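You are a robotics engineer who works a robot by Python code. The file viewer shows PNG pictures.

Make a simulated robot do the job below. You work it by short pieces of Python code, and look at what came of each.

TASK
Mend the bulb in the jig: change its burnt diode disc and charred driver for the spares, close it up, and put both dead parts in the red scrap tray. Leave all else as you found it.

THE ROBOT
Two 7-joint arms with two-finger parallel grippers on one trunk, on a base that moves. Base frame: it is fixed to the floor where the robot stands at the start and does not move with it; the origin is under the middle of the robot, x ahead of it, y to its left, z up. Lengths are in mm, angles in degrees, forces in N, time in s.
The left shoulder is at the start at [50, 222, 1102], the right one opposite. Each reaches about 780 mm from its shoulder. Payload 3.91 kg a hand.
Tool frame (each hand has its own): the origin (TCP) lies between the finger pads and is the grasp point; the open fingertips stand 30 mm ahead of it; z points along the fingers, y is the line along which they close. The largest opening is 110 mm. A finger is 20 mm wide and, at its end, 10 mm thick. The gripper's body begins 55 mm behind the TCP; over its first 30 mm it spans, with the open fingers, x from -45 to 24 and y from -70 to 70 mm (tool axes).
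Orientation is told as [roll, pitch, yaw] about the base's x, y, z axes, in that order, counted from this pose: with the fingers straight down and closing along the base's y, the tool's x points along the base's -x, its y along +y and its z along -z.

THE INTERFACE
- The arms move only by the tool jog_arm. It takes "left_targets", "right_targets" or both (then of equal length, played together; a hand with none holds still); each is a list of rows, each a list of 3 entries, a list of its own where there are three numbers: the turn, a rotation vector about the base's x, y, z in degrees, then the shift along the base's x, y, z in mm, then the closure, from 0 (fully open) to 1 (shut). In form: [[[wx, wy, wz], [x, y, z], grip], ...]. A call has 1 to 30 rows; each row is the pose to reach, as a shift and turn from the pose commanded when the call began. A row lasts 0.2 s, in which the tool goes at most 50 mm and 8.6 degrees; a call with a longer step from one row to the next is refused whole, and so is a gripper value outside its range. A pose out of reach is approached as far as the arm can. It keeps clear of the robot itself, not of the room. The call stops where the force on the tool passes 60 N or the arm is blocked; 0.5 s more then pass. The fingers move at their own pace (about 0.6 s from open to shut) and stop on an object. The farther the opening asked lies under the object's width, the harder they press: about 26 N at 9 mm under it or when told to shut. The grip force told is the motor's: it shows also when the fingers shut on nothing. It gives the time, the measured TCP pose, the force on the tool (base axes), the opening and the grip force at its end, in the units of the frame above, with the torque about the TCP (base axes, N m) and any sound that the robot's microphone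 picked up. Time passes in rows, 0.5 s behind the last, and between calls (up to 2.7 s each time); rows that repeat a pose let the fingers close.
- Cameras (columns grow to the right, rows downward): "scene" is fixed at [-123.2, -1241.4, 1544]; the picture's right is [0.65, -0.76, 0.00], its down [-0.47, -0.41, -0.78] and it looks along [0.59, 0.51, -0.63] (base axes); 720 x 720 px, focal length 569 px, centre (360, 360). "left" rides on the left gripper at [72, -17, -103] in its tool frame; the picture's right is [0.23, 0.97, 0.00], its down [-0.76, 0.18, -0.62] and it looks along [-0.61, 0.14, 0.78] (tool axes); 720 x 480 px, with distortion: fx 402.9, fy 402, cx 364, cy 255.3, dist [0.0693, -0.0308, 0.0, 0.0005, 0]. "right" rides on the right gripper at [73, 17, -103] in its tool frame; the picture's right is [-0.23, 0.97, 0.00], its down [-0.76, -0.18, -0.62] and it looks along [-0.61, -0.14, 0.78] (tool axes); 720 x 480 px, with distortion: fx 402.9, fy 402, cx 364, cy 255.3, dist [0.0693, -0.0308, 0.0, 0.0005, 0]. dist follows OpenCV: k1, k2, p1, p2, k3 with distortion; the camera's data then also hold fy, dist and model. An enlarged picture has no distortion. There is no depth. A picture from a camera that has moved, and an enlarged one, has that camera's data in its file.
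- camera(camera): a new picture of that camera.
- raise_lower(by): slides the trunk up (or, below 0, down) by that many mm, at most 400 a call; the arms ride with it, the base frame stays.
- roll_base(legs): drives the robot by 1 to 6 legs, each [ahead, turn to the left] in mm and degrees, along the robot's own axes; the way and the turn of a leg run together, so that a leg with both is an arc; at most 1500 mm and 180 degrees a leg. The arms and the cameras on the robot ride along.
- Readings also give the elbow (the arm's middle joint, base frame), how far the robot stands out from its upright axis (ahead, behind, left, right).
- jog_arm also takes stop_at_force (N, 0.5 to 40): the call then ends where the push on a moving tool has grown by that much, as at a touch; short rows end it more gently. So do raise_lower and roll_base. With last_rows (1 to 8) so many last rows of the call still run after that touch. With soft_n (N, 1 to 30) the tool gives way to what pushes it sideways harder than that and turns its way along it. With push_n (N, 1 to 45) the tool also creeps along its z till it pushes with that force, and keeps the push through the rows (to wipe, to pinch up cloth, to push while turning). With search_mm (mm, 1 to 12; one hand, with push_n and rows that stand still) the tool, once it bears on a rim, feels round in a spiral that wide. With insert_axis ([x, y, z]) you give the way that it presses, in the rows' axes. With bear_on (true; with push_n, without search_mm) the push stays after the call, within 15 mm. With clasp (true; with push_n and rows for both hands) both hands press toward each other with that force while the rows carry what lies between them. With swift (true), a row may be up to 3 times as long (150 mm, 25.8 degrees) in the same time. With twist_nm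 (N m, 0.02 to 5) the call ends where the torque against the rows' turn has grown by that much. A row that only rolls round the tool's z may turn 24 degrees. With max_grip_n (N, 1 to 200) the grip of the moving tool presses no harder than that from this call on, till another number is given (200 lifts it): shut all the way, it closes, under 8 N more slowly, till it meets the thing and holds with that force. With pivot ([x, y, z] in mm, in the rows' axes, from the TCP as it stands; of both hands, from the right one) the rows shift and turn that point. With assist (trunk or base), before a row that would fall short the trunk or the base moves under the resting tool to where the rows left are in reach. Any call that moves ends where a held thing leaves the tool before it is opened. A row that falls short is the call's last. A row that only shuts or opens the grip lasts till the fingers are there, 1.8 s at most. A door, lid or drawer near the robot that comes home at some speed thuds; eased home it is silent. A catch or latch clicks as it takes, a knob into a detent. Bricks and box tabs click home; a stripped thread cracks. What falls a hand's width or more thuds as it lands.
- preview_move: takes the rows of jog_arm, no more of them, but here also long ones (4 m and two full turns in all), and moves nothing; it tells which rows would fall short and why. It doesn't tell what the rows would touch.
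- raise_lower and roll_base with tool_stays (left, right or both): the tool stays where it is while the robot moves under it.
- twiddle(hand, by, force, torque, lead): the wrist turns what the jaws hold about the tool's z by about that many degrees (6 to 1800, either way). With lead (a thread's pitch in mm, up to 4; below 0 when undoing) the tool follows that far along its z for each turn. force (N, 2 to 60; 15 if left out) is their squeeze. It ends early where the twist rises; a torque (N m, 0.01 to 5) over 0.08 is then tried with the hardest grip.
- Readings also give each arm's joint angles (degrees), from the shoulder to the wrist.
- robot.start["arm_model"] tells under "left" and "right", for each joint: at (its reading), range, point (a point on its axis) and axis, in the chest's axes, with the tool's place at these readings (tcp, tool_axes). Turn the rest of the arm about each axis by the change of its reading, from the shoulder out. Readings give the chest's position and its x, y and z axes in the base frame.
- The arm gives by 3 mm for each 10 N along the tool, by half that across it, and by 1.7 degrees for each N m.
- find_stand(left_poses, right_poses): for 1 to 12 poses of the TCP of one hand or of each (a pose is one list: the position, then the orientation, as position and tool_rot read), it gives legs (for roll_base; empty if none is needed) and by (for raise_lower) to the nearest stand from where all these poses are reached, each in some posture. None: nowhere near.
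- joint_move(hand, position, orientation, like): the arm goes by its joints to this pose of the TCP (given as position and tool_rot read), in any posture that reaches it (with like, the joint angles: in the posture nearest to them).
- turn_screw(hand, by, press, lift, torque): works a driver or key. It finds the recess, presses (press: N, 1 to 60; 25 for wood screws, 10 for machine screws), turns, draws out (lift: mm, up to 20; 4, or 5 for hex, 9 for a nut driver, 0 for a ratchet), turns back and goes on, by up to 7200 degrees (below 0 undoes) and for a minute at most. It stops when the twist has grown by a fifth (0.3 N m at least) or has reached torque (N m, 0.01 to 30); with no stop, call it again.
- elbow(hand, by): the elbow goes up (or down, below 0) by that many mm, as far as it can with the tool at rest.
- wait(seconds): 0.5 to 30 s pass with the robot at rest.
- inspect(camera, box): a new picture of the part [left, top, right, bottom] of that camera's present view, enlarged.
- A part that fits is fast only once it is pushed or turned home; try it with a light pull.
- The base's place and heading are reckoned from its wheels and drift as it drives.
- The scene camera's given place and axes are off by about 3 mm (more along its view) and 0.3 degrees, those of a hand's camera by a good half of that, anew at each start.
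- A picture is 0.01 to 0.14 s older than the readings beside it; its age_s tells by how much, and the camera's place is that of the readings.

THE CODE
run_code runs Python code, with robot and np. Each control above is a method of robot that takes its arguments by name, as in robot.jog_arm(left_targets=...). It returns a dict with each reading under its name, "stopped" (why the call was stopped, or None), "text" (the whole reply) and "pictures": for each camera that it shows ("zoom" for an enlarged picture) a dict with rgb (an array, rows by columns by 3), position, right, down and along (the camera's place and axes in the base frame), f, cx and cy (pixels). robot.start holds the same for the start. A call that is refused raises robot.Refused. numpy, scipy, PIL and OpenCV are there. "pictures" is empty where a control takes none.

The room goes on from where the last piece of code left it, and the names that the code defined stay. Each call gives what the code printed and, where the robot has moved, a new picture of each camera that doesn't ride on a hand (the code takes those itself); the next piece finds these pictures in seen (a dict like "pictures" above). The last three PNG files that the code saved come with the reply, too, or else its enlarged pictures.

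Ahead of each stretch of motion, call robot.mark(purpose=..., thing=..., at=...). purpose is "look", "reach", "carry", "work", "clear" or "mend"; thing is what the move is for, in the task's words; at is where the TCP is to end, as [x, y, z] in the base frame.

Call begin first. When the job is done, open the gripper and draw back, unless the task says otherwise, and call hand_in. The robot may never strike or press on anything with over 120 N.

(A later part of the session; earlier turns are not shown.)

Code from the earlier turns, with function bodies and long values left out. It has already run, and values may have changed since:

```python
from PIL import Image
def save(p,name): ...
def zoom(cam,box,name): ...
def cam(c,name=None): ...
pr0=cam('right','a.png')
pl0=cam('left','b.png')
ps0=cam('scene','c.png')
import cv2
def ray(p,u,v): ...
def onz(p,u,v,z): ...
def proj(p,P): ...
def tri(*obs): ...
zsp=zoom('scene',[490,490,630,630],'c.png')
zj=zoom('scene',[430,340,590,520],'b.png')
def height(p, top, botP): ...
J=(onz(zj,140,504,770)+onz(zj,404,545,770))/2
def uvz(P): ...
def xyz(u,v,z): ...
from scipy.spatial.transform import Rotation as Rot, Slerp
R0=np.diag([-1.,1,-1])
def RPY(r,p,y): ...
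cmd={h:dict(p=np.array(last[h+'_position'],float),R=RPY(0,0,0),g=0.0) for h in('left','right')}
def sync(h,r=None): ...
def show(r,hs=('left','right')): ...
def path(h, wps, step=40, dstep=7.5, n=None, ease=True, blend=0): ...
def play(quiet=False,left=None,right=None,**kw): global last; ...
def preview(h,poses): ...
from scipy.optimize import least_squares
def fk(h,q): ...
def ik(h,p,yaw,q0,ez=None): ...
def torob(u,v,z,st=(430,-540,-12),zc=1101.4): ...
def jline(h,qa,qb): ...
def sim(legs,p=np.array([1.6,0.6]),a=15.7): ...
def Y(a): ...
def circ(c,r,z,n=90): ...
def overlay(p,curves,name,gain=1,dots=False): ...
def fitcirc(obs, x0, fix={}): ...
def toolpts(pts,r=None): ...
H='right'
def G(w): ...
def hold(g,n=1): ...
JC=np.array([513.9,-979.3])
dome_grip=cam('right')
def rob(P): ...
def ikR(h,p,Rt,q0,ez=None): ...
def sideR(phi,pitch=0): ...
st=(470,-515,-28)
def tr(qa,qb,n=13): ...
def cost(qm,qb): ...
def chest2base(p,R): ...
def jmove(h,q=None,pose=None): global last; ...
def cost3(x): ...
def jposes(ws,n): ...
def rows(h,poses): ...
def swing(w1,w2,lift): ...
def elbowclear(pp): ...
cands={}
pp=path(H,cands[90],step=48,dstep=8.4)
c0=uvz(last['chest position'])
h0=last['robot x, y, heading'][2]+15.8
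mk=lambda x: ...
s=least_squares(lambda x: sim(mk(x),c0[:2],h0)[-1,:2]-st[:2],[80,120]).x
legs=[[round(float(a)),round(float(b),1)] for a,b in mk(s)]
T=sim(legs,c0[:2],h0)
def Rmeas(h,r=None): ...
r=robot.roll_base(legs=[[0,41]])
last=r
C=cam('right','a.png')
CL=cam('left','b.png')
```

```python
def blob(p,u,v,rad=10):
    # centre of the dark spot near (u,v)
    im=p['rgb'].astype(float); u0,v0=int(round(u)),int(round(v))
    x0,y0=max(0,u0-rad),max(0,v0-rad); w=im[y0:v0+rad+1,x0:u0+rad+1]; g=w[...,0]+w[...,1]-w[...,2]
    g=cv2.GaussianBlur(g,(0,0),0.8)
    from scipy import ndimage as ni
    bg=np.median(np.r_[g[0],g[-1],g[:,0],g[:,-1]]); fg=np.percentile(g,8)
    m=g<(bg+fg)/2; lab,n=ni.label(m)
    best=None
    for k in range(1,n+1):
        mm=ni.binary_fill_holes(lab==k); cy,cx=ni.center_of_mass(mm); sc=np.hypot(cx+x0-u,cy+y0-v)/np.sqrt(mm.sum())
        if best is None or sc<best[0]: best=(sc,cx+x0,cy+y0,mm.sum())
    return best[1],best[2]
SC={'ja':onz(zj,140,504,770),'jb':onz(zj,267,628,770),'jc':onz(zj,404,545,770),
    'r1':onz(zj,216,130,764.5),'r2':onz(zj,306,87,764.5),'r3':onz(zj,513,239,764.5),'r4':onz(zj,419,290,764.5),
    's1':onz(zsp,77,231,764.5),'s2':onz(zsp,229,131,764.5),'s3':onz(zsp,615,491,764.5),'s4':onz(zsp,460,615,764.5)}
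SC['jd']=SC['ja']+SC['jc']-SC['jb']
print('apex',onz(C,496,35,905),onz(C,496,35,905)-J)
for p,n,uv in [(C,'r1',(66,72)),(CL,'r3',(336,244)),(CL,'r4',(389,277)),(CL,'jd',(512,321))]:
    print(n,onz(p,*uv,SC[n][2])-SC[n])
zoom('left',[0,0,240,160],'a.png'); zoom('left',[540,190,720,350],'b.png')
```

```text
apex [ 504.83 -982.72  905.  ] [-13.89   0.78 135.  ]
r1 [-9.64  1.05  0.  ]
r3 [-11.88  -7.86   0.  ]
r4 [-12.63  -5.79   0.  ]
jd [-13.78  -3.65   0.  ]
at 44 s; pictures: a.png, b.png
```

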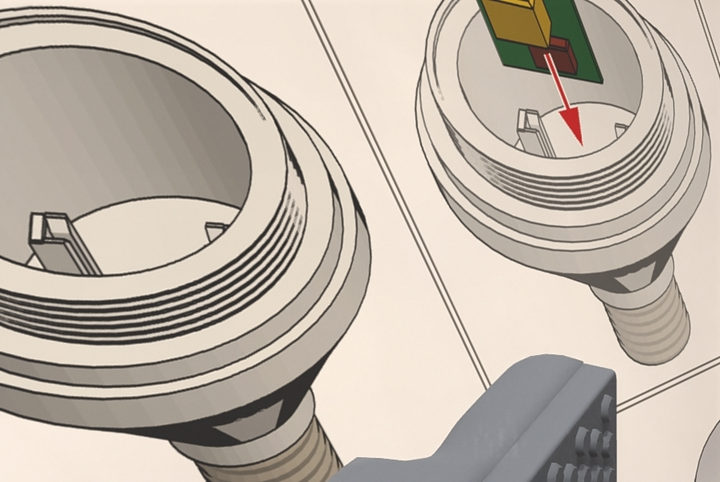

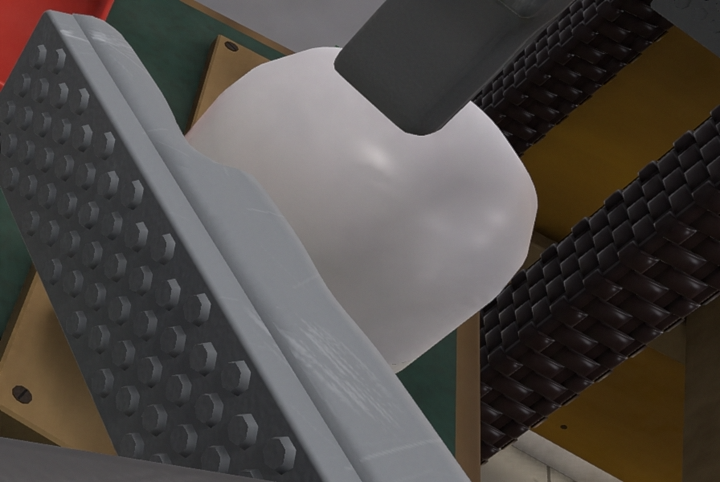

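```python
JC=np.array([506.0,-981.8])
ML=sideR(-91,5); RL=Rot.from_matrix(ML@R0.T); zL=ML[:,2]
Lgrip=np.array([*JC,834.5])-20*zL
Lpre=Lgrip-50*zL
pl=path('left',[(Lpre-35*zL+[0,0,25],RL,0),(Lpre,RL,0)],blend=1)
pr=path('right',[((*JC,960),Y(130),0)],n=len(pl)-2)
pr+= [pr[-1]]*2
r=robot.preview_move(left_targets=rows('left',pl+[(Lgrip,RL,0)]),right_targets=rows('right',pr+[(np.array([*JC,883]),Y(130),0)])); print(r['text'])
if 'every row' in r['text']:
    robot.mark(purpose='reach',thing='housing of the bulb',at=Lpre.round().tolist())
    r=play(left=pl,right=pr); print(r['left_elbow'],r['right_elbow'],r['chest position'],Lpre)
    D=cam('right','a.png'); DL=cam('left','b.png')
```

```text
every row is in reach
t 46.4 stopped: None
  left [506.9, -913.3, 840.8] [0.6, 84.9, 89.5] F [-0.3, 0.0, -0.9] M [0.0, -0.01, 0.0] w 109.8 gf 0.1 q [32.9, 21.7, -83.8, 109.9, -42.0, -30.5, -102.1]
  right [504.8, -981.3, 959.9] [0.2, -0.1, 129.9] F [-0.3, 0.3, 0.8] M [-0.02, -0.02, -0.01] w 110.1 gf 0.0 q [89.3, 48.5, -79.9, 114.1, -86.4, 99.2, 79.3]
  > left joints allow a turn about the tool's z of: [130.0, -150.0]
  > right joints allow a turn about the tool's z of: [90.0, -250.0]
  > stops so far: 1
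[648.4, -471.5, 864.2] [248.5, -1102.6, 1101.0] [295.2, -599.7, 1101.7] [ 507.22 -912.08  840.6 ]
at 46 s; pictures: scene, a.png, b.png
```

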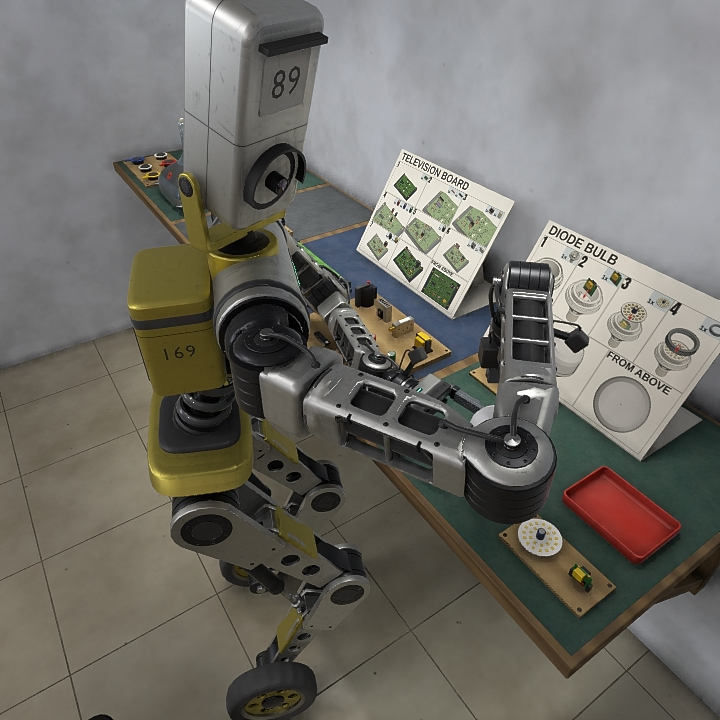

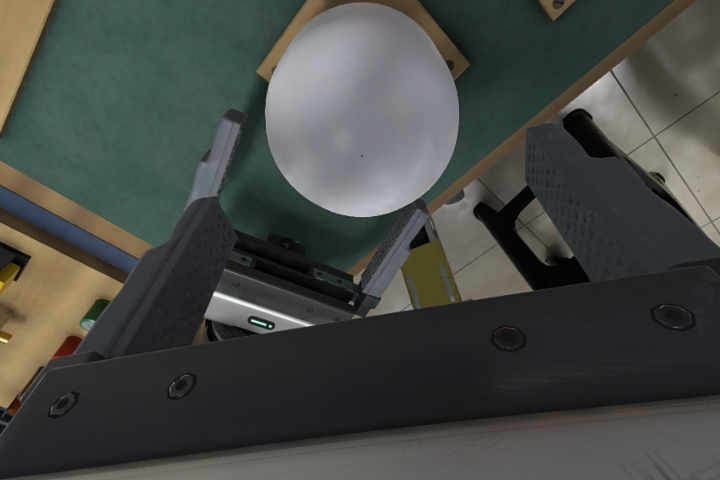

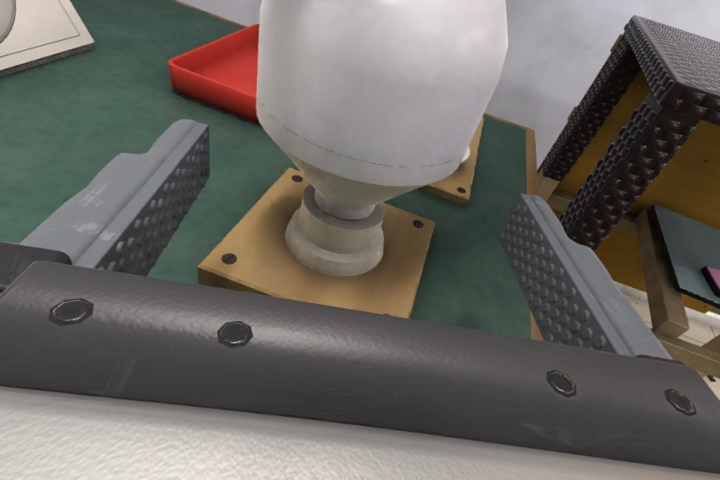

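```python
robot.mark(purpose='reach',thing='housing of the bulb',at=Lpre.round().tolist())
r=robot.elbow(hand='left',by=110); last=r; show(r,('left',)); print(r['left_elbow'])
r=robot.elbow(hand='right',by=150); last=r; show(r,('right',)); print(r['right_elbow'])
zt=zoom('scene',[275,260,455,440],'a.png')
Image.fromarray(ps0['rgb']).crop((275,260,455,440)).resize((720,720),Image.BICUBIC).save('b.png')
```

```text
t 47.9 stopped: None
  left [505.7, -912.6, 840.4] [0.4, 84.9, 89.3] F [0.3, 0.4, -0.5] M [0.03, 0.0, 0.0] w 109.8 gf 0.0 q [67.0, 14.7, -120.0, 110.0, -45.8, -55.4, -65.9]
  > stops so far: 1
[716.9, -557.7, 977.9]
t 49.6 stopped: None
  right [505.0, -981.0, 960.3] [0.1, 0.0, 129.8] F [0.0, 0.3, -1.2] M [-0.02, 0.0, 0.01] w 110.1 gf 0.1 q [133.1, 38.3, -134.0, 114.1, -63.6, 66.3, 70.7]
  > stops so far: 1
[249.1, -1057.6, 1255.5]
at 50 s; pictures: scene, a.png, b.png
```

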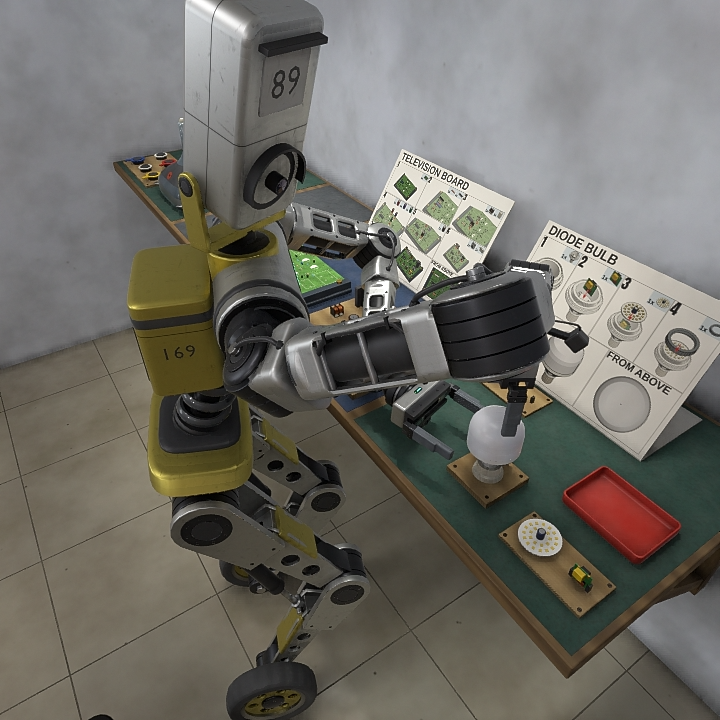

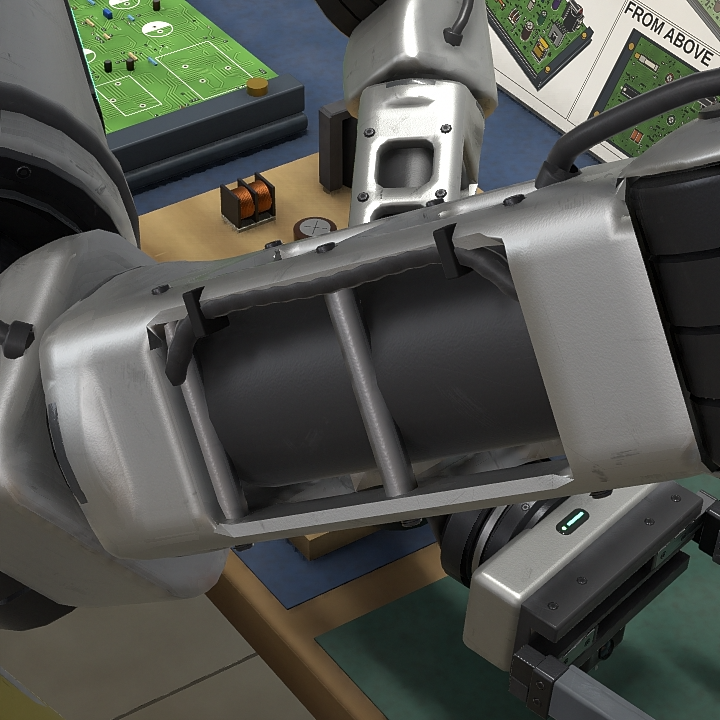

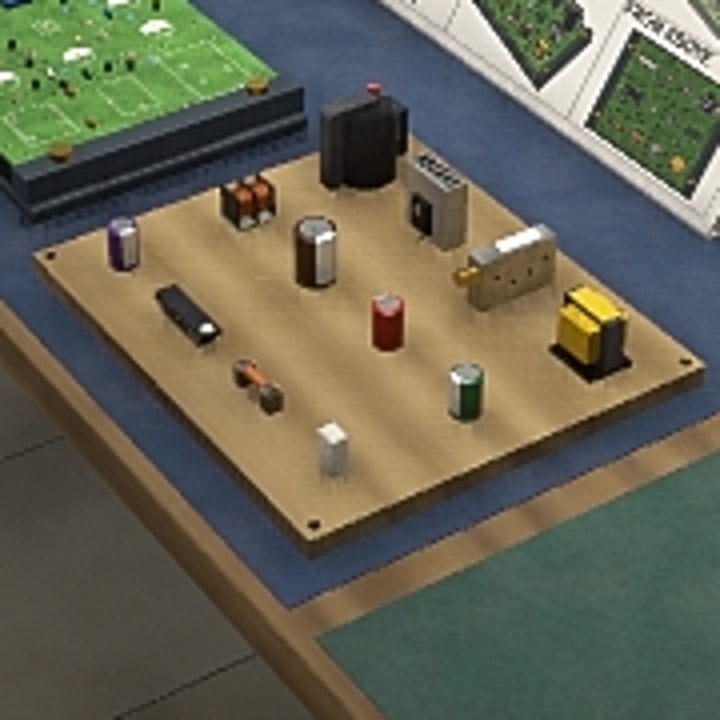

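```python
def toolM(h,r=None): return Rmeas(h,r).as_matrix()@R0
def toolpts(pts,h='right',r=None):
    r=r or last; return np.array(r[h+'_position'])+np.atleast_2d(pts)@toolM(h,r).T
def intool(P,h='right',r=None):
    r=r or last; return (np.array(P)-r[h+'_position'])@toolM(h,r)
E=cam('right'); EL=cam('left'); E_r=last
print(intool(E['position']),intool(EL['position'],'left'))
EL_s=zoom('left',[200,80,500,280],'a.png')
f1=zoom('left',[130,105,250,185],'b.png'); f2=zoom('left',[460,180,580,260],'c.png')
w=last['left_width']/2
overlay(f1,[toolpts([(10,-w,0),(10,-w,30),(-10,-w,30),(-10,-w,0)],'left')],'b.png',1.3)
overlay(f2,[toolpts([(10,w,0),(10,w,30),(-10,w,30),(-10,w,0)],'left')],'c.png',1.3)
```

```text
[  72.7    16.5  -103.97] [  72.71  -16.62 -104.41]
at 50 s; pictures: a.png, b.png, c.png
```

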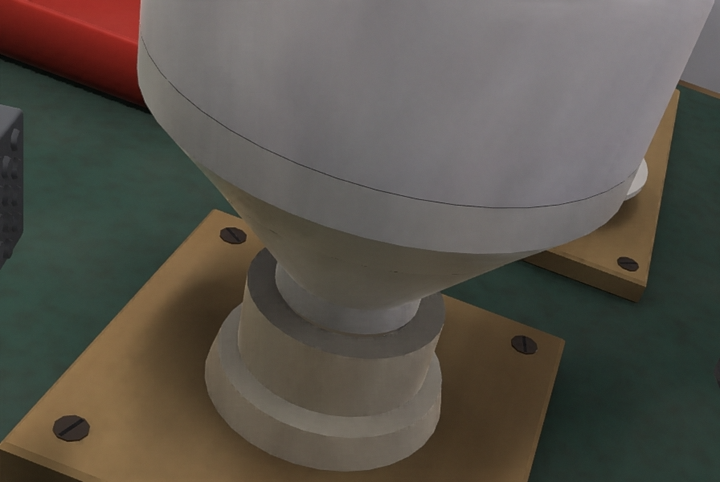

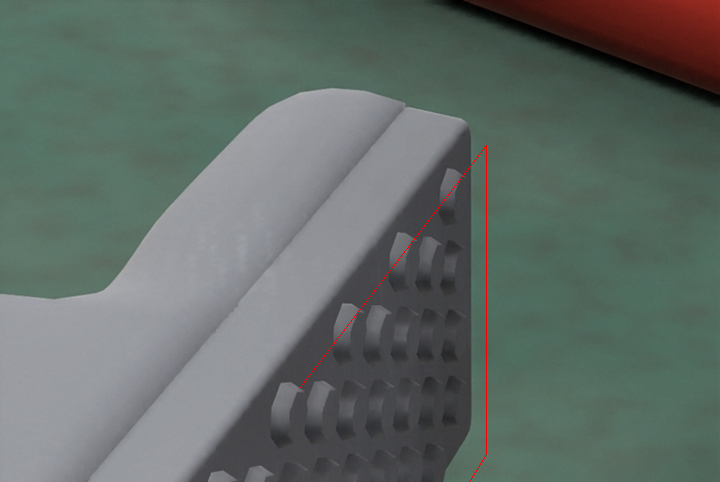

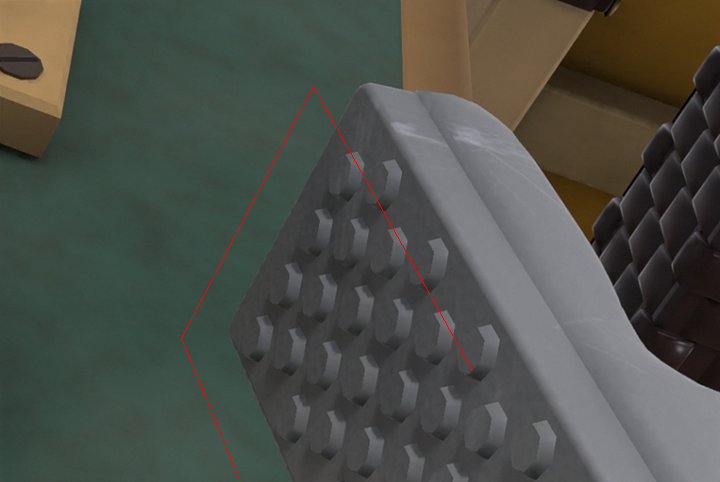

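```python
r=robot.camera(camera='left'); print(r['text'][:300],[k for k in r])
g1=zoom('right',[150,180,270,260],'a.png'); g2=zoom('right',[490,110,610,190],'a.png')
NOM={'right':np.array([72.7,17.0,-103.5]),'left':np.array([72.5,-17.0,-103.5])}
def camaxes(p): return np.stack([p['right'],p['down'],p['along']],1)
CAX={'right':R0.T@camaxes(pr0),'left':R0.T@camaxes(pl0)}   # camera axes in the tool frame
def toolof(p,h):
    M=camaxes(p)@CAX[h].T; return p['position']-M@NOM[h],M
def intoolcam(p,h,off):
    q=dict(p); q['position']=NOM[h]+off; q['right'],q['down'],q['along']=CAX[h].T; return q
FO={'left':[(f1,-1,10,109.8,(471,118)),(f1,-1,-10,109.8,(471,432)),(f2,1,10,109.8,(365,80)),(f2,1,-10,109.8,(228,335))],
    'right':[(g1,-1,10,109.9,(385,95)),(g1,-1,-10,109.9,(519,345)),(g2,1,10,109.9,(222,110)),(g2,1,-10,109.9,(219,425))]}
def fres(h,off,dl): return np.concatenate([proj(intoolcam(p,h,off),(x,s*(w/2+dl),30))-uv for p,s,x,w,uv in FO[h]])
OFF={}
for dl in (0,1.5,0.7):
    for h in FO:
        s=least_squares(lambda o:fres(h,o,dl),np.zeros(3)); OFF[h]=s.x; print(dl,h,s.x,s.fun.round())
def cor(p,h):
    q=dict(p); q['position']=p['position']+toolof(p,h)[1]@OFF[h]; return q
c=cor(EL_s,'left')
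seam=[(150,57),(187,100),(250,141),(330,175),(410,198),(500,208),(560,204),(610,189)]
print('seam',fitcirc([(c,seam)],[*JC,846,44.5],{3:44.5}),fitcirc([(c,seam)],[*JC,846,44.5],{3:44}))
scr=dict(jc=(233,235),jb=(524,344.5),jd=(71,428))
for z in (769,770,771,772): 
    P={k:onz(c,*v,z) for k,v in scr.items()}; print(z,(P['jb']+P['jd'])/2,np.linalg.norm(P['jb']-P['jc']),np.linalg.norm(P['jd']-P['jc']))
E_d=zoom('right',[300,110,420,190],'a.png'); ap=blob(E_d,*proj(E_d,onz(E,362,156,905)),rad=25); print(ap,[onz(cor(E_d,'right'),*ap,z) for z in (903,905,907)])
```

```text
taken ['stopped', 'text', 'taken', 'pictures']
0 left [-3.32 -0.07  3.52] [-0. -2.  1.  7.  1. -5. -2.  1.]
0 right [-1.87 -1.76  3.82] [-0. -2.  2.  6. -0. -4. -2.  1.]
1.5 left [-1.51 -0.53  0.07] [-1.  1.  0.  3.  0. -2.  1. -3.]
1.5 right [-0.02 -1.35  0.37] [ 1.  1. -0.  3.  0. -0. -1. -3.]
0.7 left [-2.48 -0.29  1.91] [-1. -1.  0.  5.  1. -4. -1. -1.]
0.7 right [-1.01 -1.57  2.21] [ 0. -1.  1.  5. -0. -2. -1. -1.]
seam (array([ 506.83, -982.96,  849.45,   44.5 ]), 0.1988303566208316) (array([ 507.03, -981.09,  850.24,   44.  ]), 0.19659630606469847)
769 [ 506.34 -988.18  769.  ] 82.86987613642775 83.15423201989893
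770 [ 506.46 -987.04  770.  ] 82.31911577733045 82.60158180702363
771 [ 506.58 -985.9   771.  ] 81.76835541823323 82.04893159414858
772 [ 506.7  -984.76  772.  ] 81.21759505913593 81.49628138127329
(np.float64(376.8793969849246), np.float64(270.5778894472362)) [array([ 506.93, -980.32,  903.  ]), array([ 507.34, -981.14,  905.  ]), array([ 507.75, -981.96,  907.  ])]
at 50 s; pictures: a.png
```

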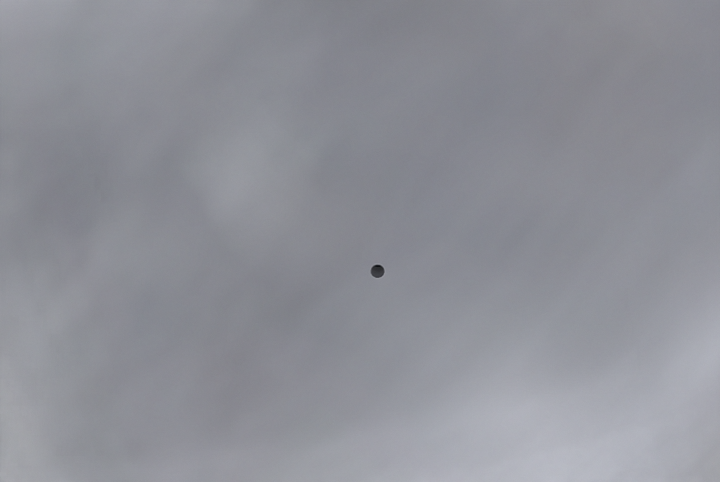

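```python
for h in FO: OFF[h]=least_squares(lambda o:fres(h,o,1.5),np.zeros(3)).x
c=cor(EL_s,'left')
for rr in (44,44.5): print('seam',fitcirc([(c,seam)],[*JC,846,44.5],{3:rr}))
print('rim bottom',fitcirc([(c,[(142,98),(190,157),(270,205),(350,235),(440,252),(540,250),(600,230)])],[*JC,843,44.5],{3:44}))
for z in (773,774,775,776): 
    P={k:onz(c,*v,z) for k,v in scr.items()}; print(z,(P['jb']+P['jd'])/2,np.linalg.norm(P['jb']-P['jc']),np.linalg.norm(P['jd']-P['jc']))
print([onz(cor(E_d,'right'),*ap,z) for z in (906,908,910)])
print(tri((cor(E_d,'right'),*ap),(cor(C,'right'),496,35)))
print(toolof(E,'right')[0],last['right_position'],toolof(EL,'left')[0],last['left_position'])
print('first grip apex in tool', [ (onz(cor(dome_grip,'right'),368,286.5,z)-toolof(dome_grip,'right')[0])@toolof(dome_grip,'right')[1] for z in (906,908,910)])
```

```text
seam (array([ 507.3 , -979.35,  851.36,   44.  ]), 0.19659630729164945)
seam (array([ 507.1 , -981.22,  850.57,   44.5 ]), 0.19883035800038584)
rim bottom (array([ 507.38, -977.92,  844.1 ,   44.  ]), 0.10202743850524598)
773 [ 506.97 -983.16  773.  ] 81.28489991520081 81.56381718412746
774 [ 507.09 -982.02  774.  ] 80.73413955610351 81.0111669712522
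775 [ 507.21 -980.88  775.  ] 80.18337919700629 80.45851675837713
776 [ 507.33 -979.75  776.  ] 79.63261883790899 79.90586654550187
[array([ 507.63, -981.69,  906.  ]), array([ 508.04, -982.51,  908.  ]), array([ 508.45, -983.33,  910.  ])]
(array([ 507.54, -982.22,  907.91]), [0.5168613885700014, 0.516861388570255])
[ 505.24 -980.7   960.81] [505.0, -981.0, 960.3] [ 505.46 -911.61  840.71] [505.8, -912.5, 840.4]
first grip apex in tool [array([ -0.41,  -0.35, -22.84]), array([  1.41,   0.05, -24.85]), array([  3.23,   0.45, -26.85])]
at 50 s; pictures: none, as the robot has not moved
```

```python
def syncp(h):
    p=cam(h); cmd[h]['p']=(np.array(last[h+'_position'])+toolof(p,h)[0])/2; return cmd[h]['p']
JC=np.array([507.5,-981.5])
syncp('left');syncp('right')
Lgrip=np.array([507.3,-980.8,839.2])-18*zL
pl=path('left',[(Lgrip,RL,0)],step=18)
pr=path('right',[((*JC,887),Y(130),0)],n=len(pl))
robot.mark(purpose='reach',thing='housing of the bulb',at=Lgrip.round().tolist())
r=play(left=pl,right=pr); print(r['left_elbow'],r['right_elbow'],Lgrip)
FL=cam('left','b.png'); F=cam('right','c.png'); print(toolof(FL,'left')[0],toolof(F,'right')[0])
zs=zoom('scene',[440,390,550,500],'a.png')
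```

```text
t 50.9 stopped: None
  left [509.0, -962.7, 841.0] [0.5, 84.9, 89.4] F [-0.1, -0.1, 0.2] M [-0.01, 0.02, 0.04] w 109.8 gf 0.0 q [67.7, 8.3, -116.8, 100.1, -42.5, -50.4, -64.0]
  right [509.6, -982.3, 885.4] [0.2, -0.1, 129.9] F [-0.3, -0.3, 0.8] M [-0.01, -0.01, -0.03] w 110.1 gf 0.1 q [117.3, 40.4, -128.8, 113.5, -77.8, 64.2, 76.7]
  > left joints allow a turn about the tool's z of: [140.0, -250.0]
  > right joints allow a turn about the tool's z of: [100.0, -250.0]
  > stops so far: 1
[703.2, -592.8, 979.1] [268.8, -1080.2, 1199.2] [ 507.61 -962.87  840.77]
[ 507.83 -963.1   842.2 ] [ 509.85 -982.41  886.12]
at 51 s; pictures: scene, b.png, c.png, a.png
```

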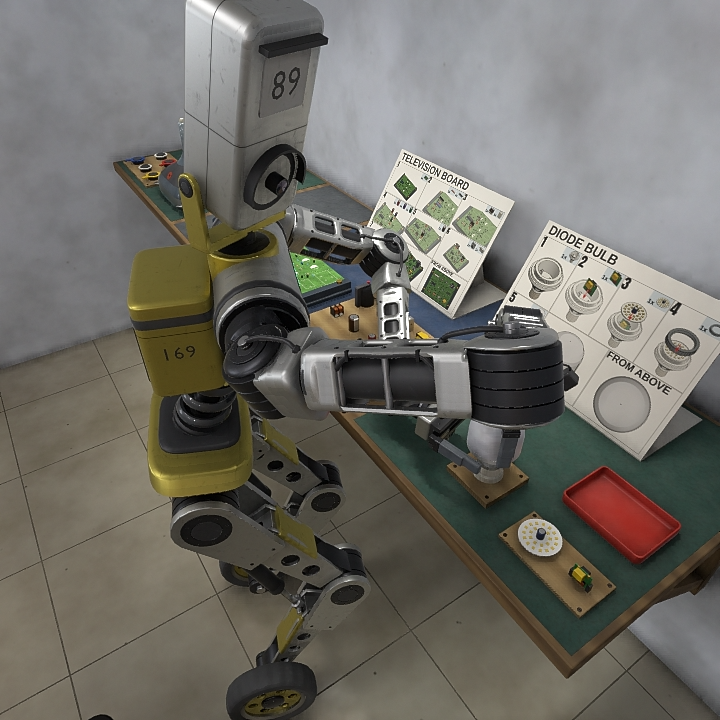

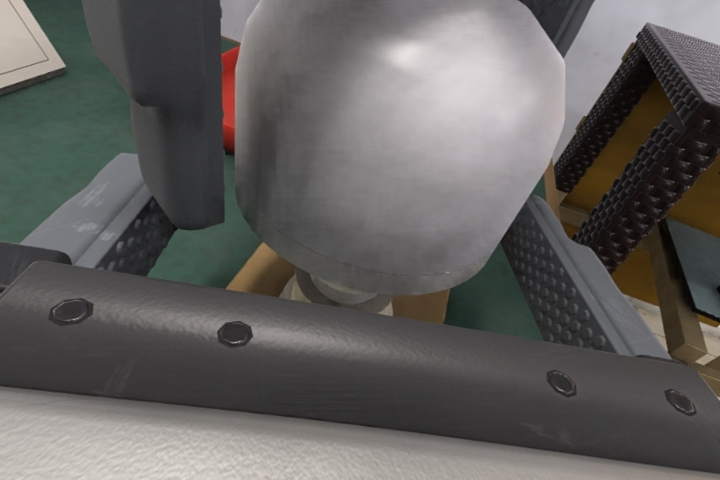

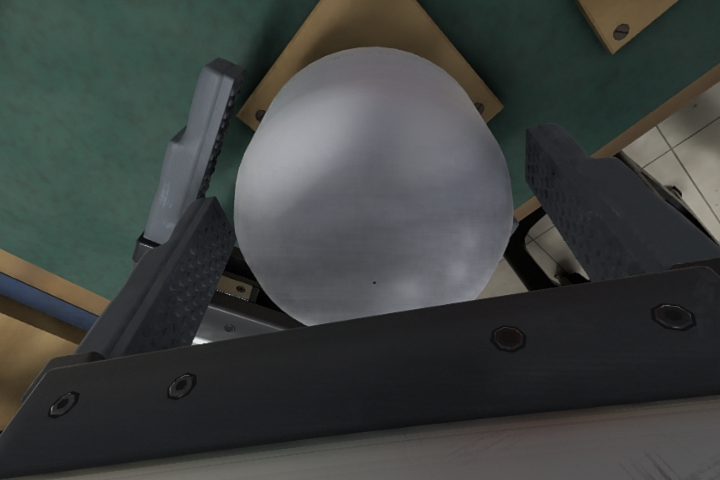

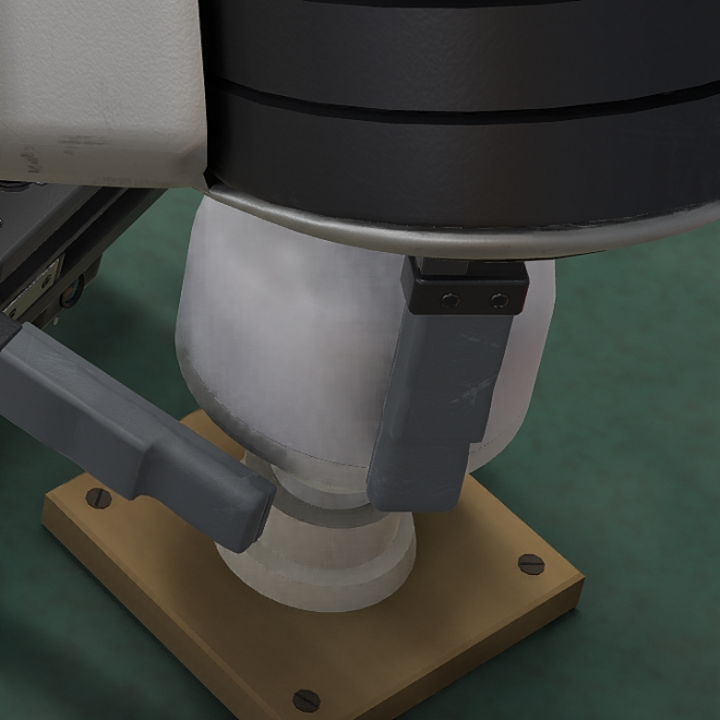

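```python
FL_s=zoom('left',[225,170,505,356],'a.png')
c=cor(FL_s,'left')
def ridge(p,pts,half=10):
    g=cv2.GaussianBlur(p['rgb'].astype(np.float32).mean(2),(0,0),0.7); out=[]
    for u,v in pts:
        u=int(round(u));v=int(round(v))
        if not(3<u<g.shape[1]-3 and half+3<v<g.shape[0]-half-3): continue
        col=g[v-half-2:v+half+3,u]; s=col[:-4]+col[4:]-2*col[2:-2]; k=s.argmax()
        if s[k]>8 and abs(col[k]-col[k+4])<s[k]: out.append((u,v-half+k))
    return out
a=np.radians(np.linspace(40,140,25)); guess=proj(c,np.stack([507.3+44*np.cos(a),-980+44*np.sin(a),0*a+851.2],1))
pts=ridge(c,guess,20); print(pts)
x,e=fitcirc([(c,pts)],[*JC,851,44],{3:44.2}); print(x,e)
t,M=toolof(FL,'left'); print('seam centre in left tool',(x[:3]-t)@M)
t,M=toolof(F,'right'); print('apex',onz(cor(F,'right'),374.3,282.7,908),(onz(cor(F,'right'),374.3,282.7,908)-t)@M)
overlay(c,[circ(x,44.2,x[2],200)],'a.png',dots=True)
```

```text
[(72, np.int64(97)), (89, np.int64(115)), (108, np.int64(134)), (130, np.int64(152)), (154, np.int64(170)), (180, np.int64(186)), (207, np.int64(201)), (236, np.int64(216)), (267, np.int64(228)), (298, np.int64(240)), (330, np.int64(249)), (362, np.int64(258)), (394, np.int64(264)), (426, np.int64(269)), (457, np.int64(272)), (488, np.int64(273)), (516, np.int64(272)), (544, np.int64(269)), (570, np.int64(266)), (593, np.int64(260)), (615, np.int64(254)), (635, np.int64(245))]
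[ 506.94 -981.25  851.82   44.2 ] 0.09112056898067777
seam centre in left tool [11.21  0.53 17.22]
apex [ 508.61 -983.08  908.  ] [ -0.31   1.45 -21.87]
at 51 s; pictures: a.png
```

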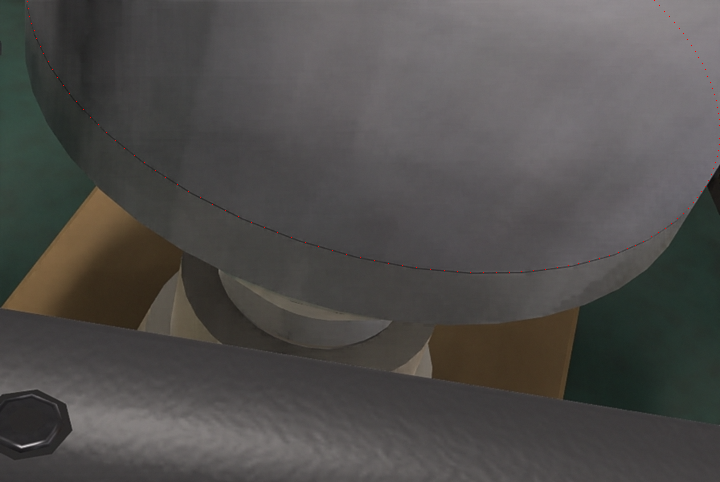

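```python
pL=cmd['left']['p']+[-0.5,0,-0.8]; pR=cmd['right']['p']+[-1.3,-0.5,1.5]
robot.mark(purpose='reach',thing='dome of the bulb',at=pR.round().tolist())
r=play(left=[(pL,RL,G(98)),(pL,RL,G(74))],right=[(pR,Y(130),G(100)),(pR,Y(130),G(74))])
dome_r=r; dome_pic=cam('right'); dome_cmd=pR.copy()
G0=cam('left','b.png'); G0s=zoom('left',[225,170,505,356],'c.png')
zs0=zoom('scene',[440,400,540,500],'a.png')
```

```text
t 51.6 stopped: None
  left [508.6, -963.0, 841.2] [-0.3, 85.1, 88.8] F [-1.7, 0.6, 3.0] M [-0.02, -0.01, -0.04] w 87.8 gf 26.2 q [67.5, 8.2, -116.8, 99.8, -43.0, -50.3, -63.8]
  right [508.5, -982.9, 887.9] [0.1, 0.0, 129.9] F [0.7, 0.5, 0.1] M [0.07, -0.08, 0.03] w 88.6 gf 25.3 q [115.8, 41.6, -126.9, 113.8, -79.1, 65.5, 77.1]
  > left joints allow a turn about the tool's z of: [140.0, -250.0]
  > right joints allow a turn about the tool's z of: [100.0, -250.0]
  > stops so far: 1
at 52 s; pictures: scene, b.png, c.png, a.png
```

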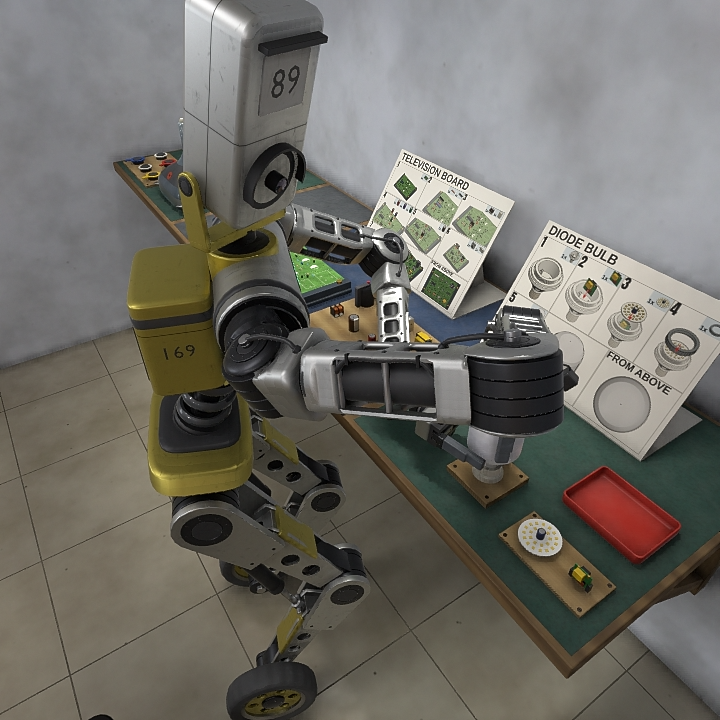

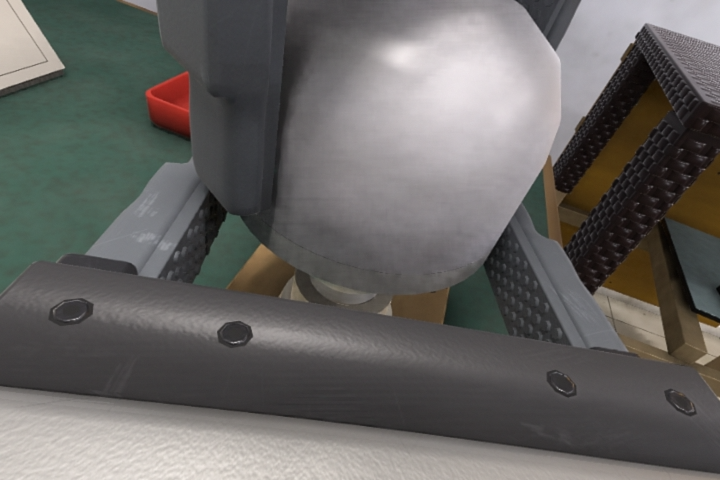

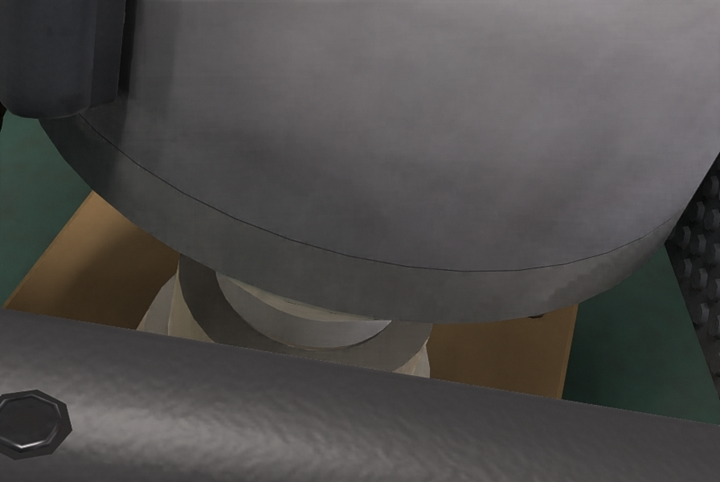

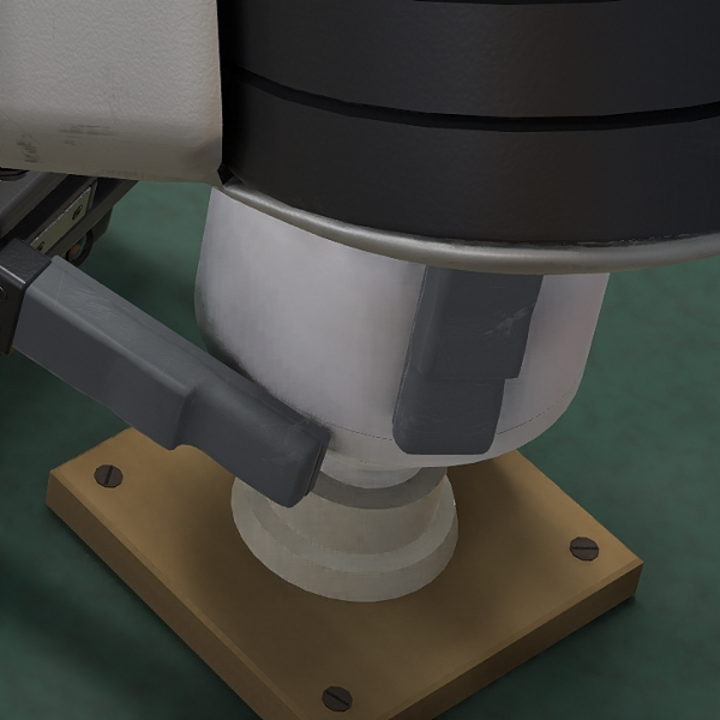

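```python
robot.mark(purpose='work',thing='dome of the bulb',at=(pR+[0,0,14]).round().tolist())
r=play(right=path(H,[(pR+[0,0,14],None,None)],step=2.4,ease=False),stop_at_force=30,quiet=True); show(r)
cam('left','b.png'); zoom('scene',[440,400,540,500],'a.png');
```

```text
t 53.2 stopped: None
  left [508.8, -962.8, 841.2] [0.3, 85.0, 89.1] F [-0.9, 0.3, 3.3] M [-0.07, 0.01, 0.0] w 87.7 gf 25.8 q [67.5, 8.2, -116.8, 99.8, -43.1, -50.4, -63.7]
  right [505.7, -982.0, 902.9] [0.2, 0.0, 129.9] F [-0.2, 0.0, -0.1] M [0.05, 0.01, -0.03] w 88.6 gf 25.7 q [117.5, 42.2, -125.9, 114.3, -77.4, 67.5, 76.7]
  > right joints allow a turn about the tool's z of: [100.0, -250.0]
  > heard: pop
  > stops so far: 1
at 53 s; pictures: scene, b.png, a.png
```

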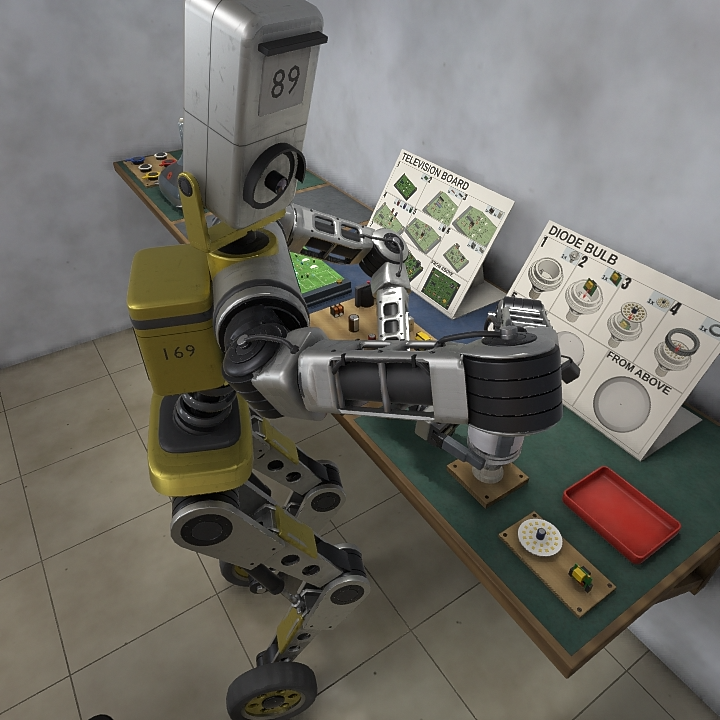

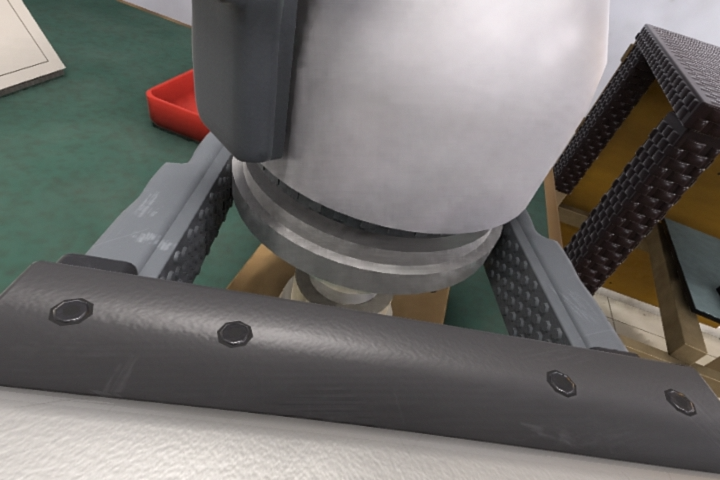

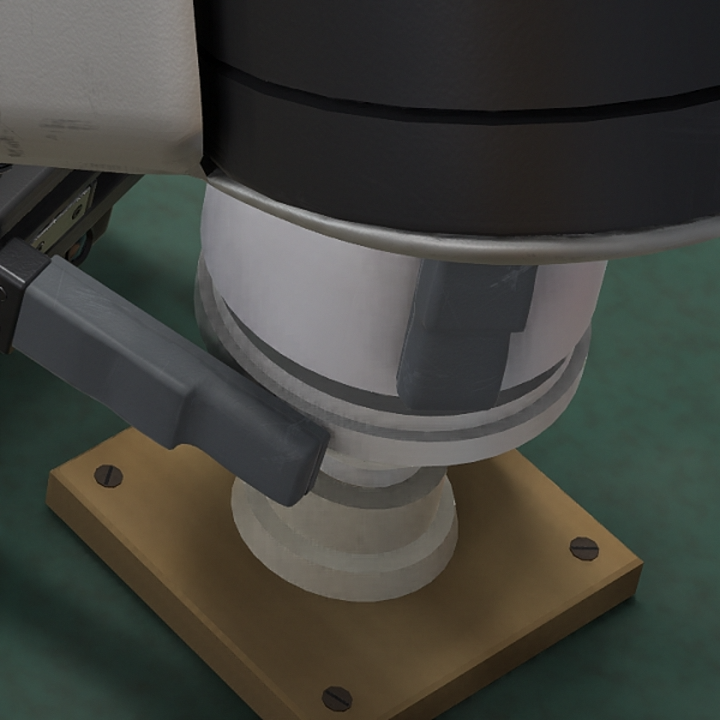

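```python
DP=xyz(895,-828,798.5)
p0=cmd[H]['p']
pp=path(H,[((p0[0],p0[1],948),None,None),(xyz(800,-813,956),None,None),(xyz(880,-826,930),None,None),(DP+[0,0,75],None,None),(DP+[0,0,8],None,None)],step=32,blend=0.5)
if 'every row' in preview(H,pp)['text']:
    robot.mark(purpose='carry',thing='dome of the bulb',at=DP.round().tolist())
    r=play(right=pp)
    if not r['stopped']:
        r=play(right=path(H,[(DP-[0,0,4],None,None)],step=2.4,ease=False),stop_at_force=3)
L1=cam('left','b.png'); cam('right','a.png');
```

```text
every row is in reach
t 55.8 stopped: None
  right [636.2, -1040.9, 805.1] [0.2, -0.1, 129.9] F [-0.1, -0.1, 0.0] M [-0.01, 0.0, 0.02] w 88.6 gf 26.2 q [95.4, 21.1, -122.6, 69.4, -73.2, 63.8, 56.3]
  > right joints allow a turn about the tool's z of: [120.0, -230.0]
  > stops so far: 1
t 57.5 stopped: stopped in row 5 (right hand): the force on the tool changed by as much as was asked; the commanded pose now lies on the row's line, as far along as the tool got
  right [636.7, -1040.8, 797.6] [0.2, 0.0, 129.9] F [-0.2, -0.1, 0.7] M [0.04, -0.02, 0.0] w 88.6 gf 25.9 q [94.2, 20.6, -122.6, 68.4, -73.5, 63.2, 56.1]
  > right joints allow a turn about the tool's z of: [120.0, -230.0]
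  > stops so far: 1
  > stopped in row 5 (right hand): the force on the tool changed by as much as was asked; the commanded pose now lies on the row's line, as far along as the tool got
at 58 s; pictures: scene, b.png, a.png
```

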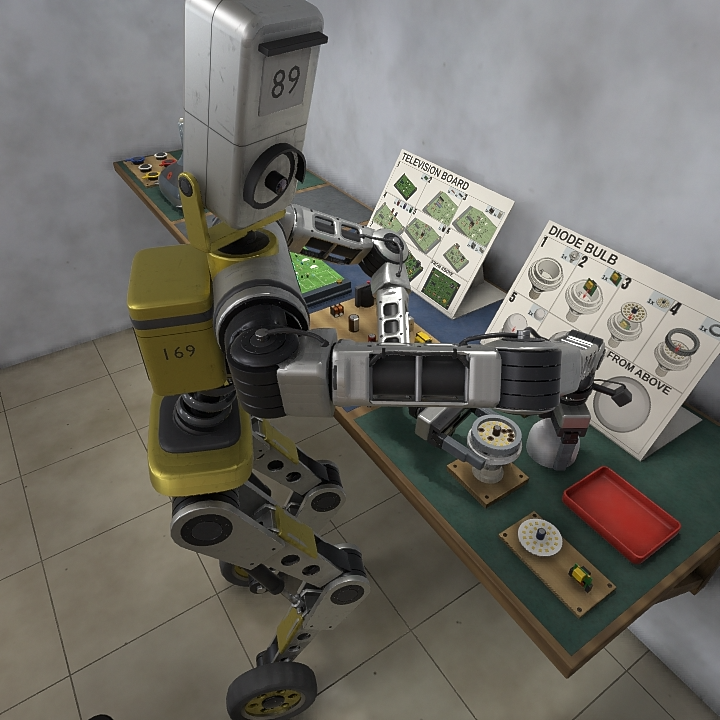

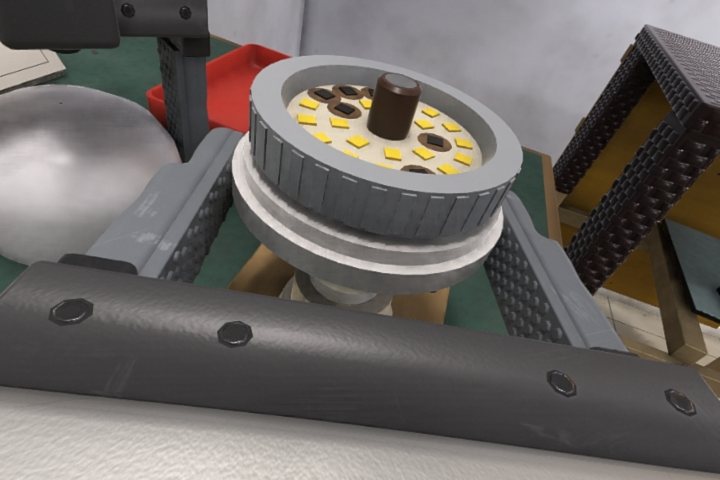

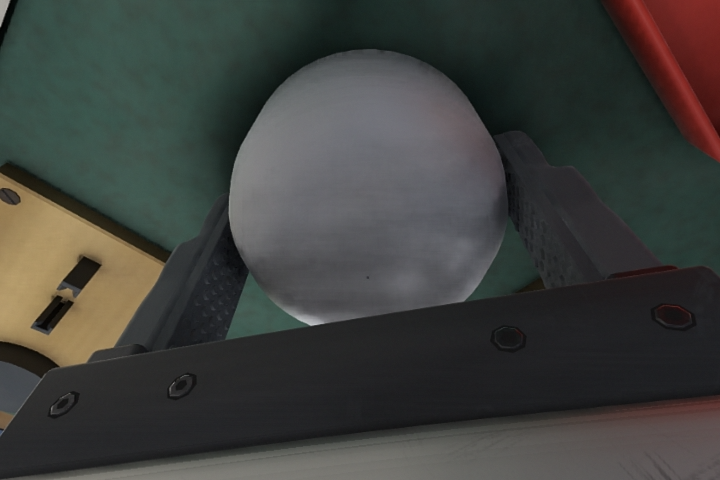

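```python
dome_set=dict(p=np.array(last['right_position']),pic=cam('right'))
RT_l=zoom('left',[220,45,540,258],'a.png')
RT_l2=zoom('left',[300,170,450,270],'c.png')
RT_s=zoom('scene',[455,400,535,480],'b.png')
```

```text
at 58 s; pictures: a.png, c.png, b.png
```

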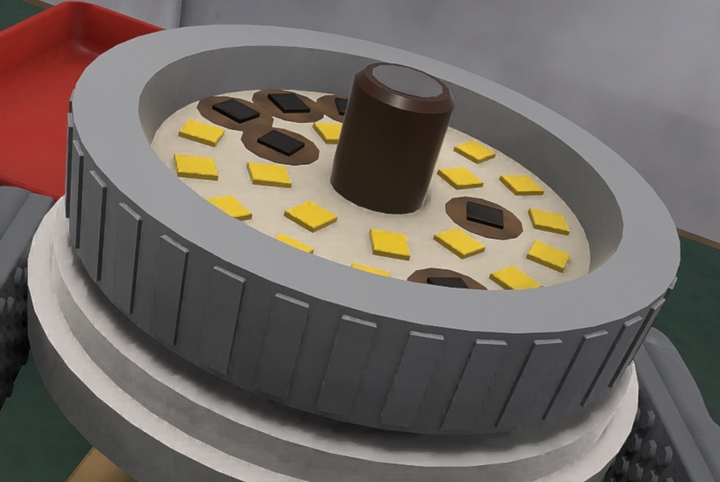

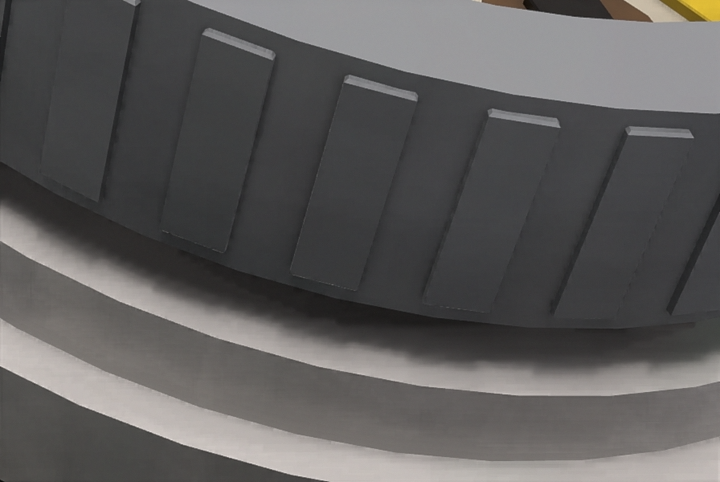

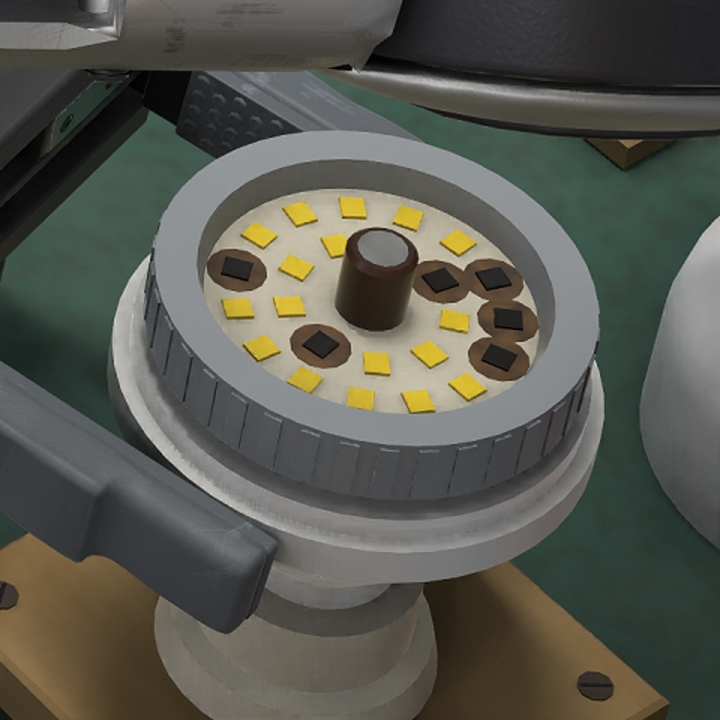

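```python
c=cor(RT_l,'left')
xo,e=fitcirc([(c,[(75,88),(130,39),(230,24),(400,50),(560,118),(660,198),(680,255),(620,320),(520,333),(380,314),(230,260),(120,185)])],[*JC,875,38],{1:-981.3}); print('outer',xo,e)
print('inner',fitcirc([(c,[(139,110),(180,59),(260,45),(480,102),(600,185),(623,230),(590,272),(500,290),(380,275),(240,222),(160,155)])],[*JC,875,30],{1:-981.3}))
print('bottom',fitcirc([(c,[(85,275),(180,357),(300,410),(420,435),(500,437),(580,415)])],[*JC,862,38],{1:-981.3,3:xo[3]}))
print('disc edge',fitcirc([(c,[(153,140),(170,116),(210,95),(270,88),(330,93),(460,132),(540,180),(580,225),(590,262)])],[*JC,870,30],{1:-981.3}))
print('cap top',height(c,(406,80),np.array([*xo[:2],0])),'side',height(c,(331,180),np.array([*xo[:2],0])))
q7=last['right_joint angles'][6]
for yaw in (50,45):
    pp=[(np.array([*DP[:2],900]),Y(120),0),(np.array([*JC,940]),Y(yaw),0),(np.array([*JC,893]),Y(yaw),G(78))]+[(np.array([*JC,893]),Y(yaw+20*i),G(78)) for i in range(1,18)]
    preview(H,pp)
```

```text
outer [ 507.69 -981.3   874.07   39.28] 0.6231652571350494
inner (array([ 508.08, -981.3 ,  873.77,   31.46]), 1.3681442411037175)
bottom (array([ 507.52, -981.3 ,  859.66,   39.28]), 0.5283908913580646)
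disc edge (array([ 507.81, -981.3 ,  868.57,   29.68]), 0.2245160754590927)
cap top (array([ 507.93, -981.34,  882.9 ]), np.float64(0.24532724727065625)) side (array([ 513.85, -982.01,  867.92]), np.float64(6.200008510693854))
right hand would fall short: row 20 (row 20: joint 7 at its end (1 is at the shoulder); short by 1.0 mm and 8.0 degrees; another posture of the arm reaches the last pose; with assist the robot looks for a place from which the rows are in reach)
right hand would fall short: row 20 (row 20: joint 7 at its end (1 is at the shoulder); short by 1.0 mm and 3.0 degrees; another posture of the arm reaches the last pose; with assist the robot looks for a place from which the rows are in reach)
at 58 s; pictures: scene
```

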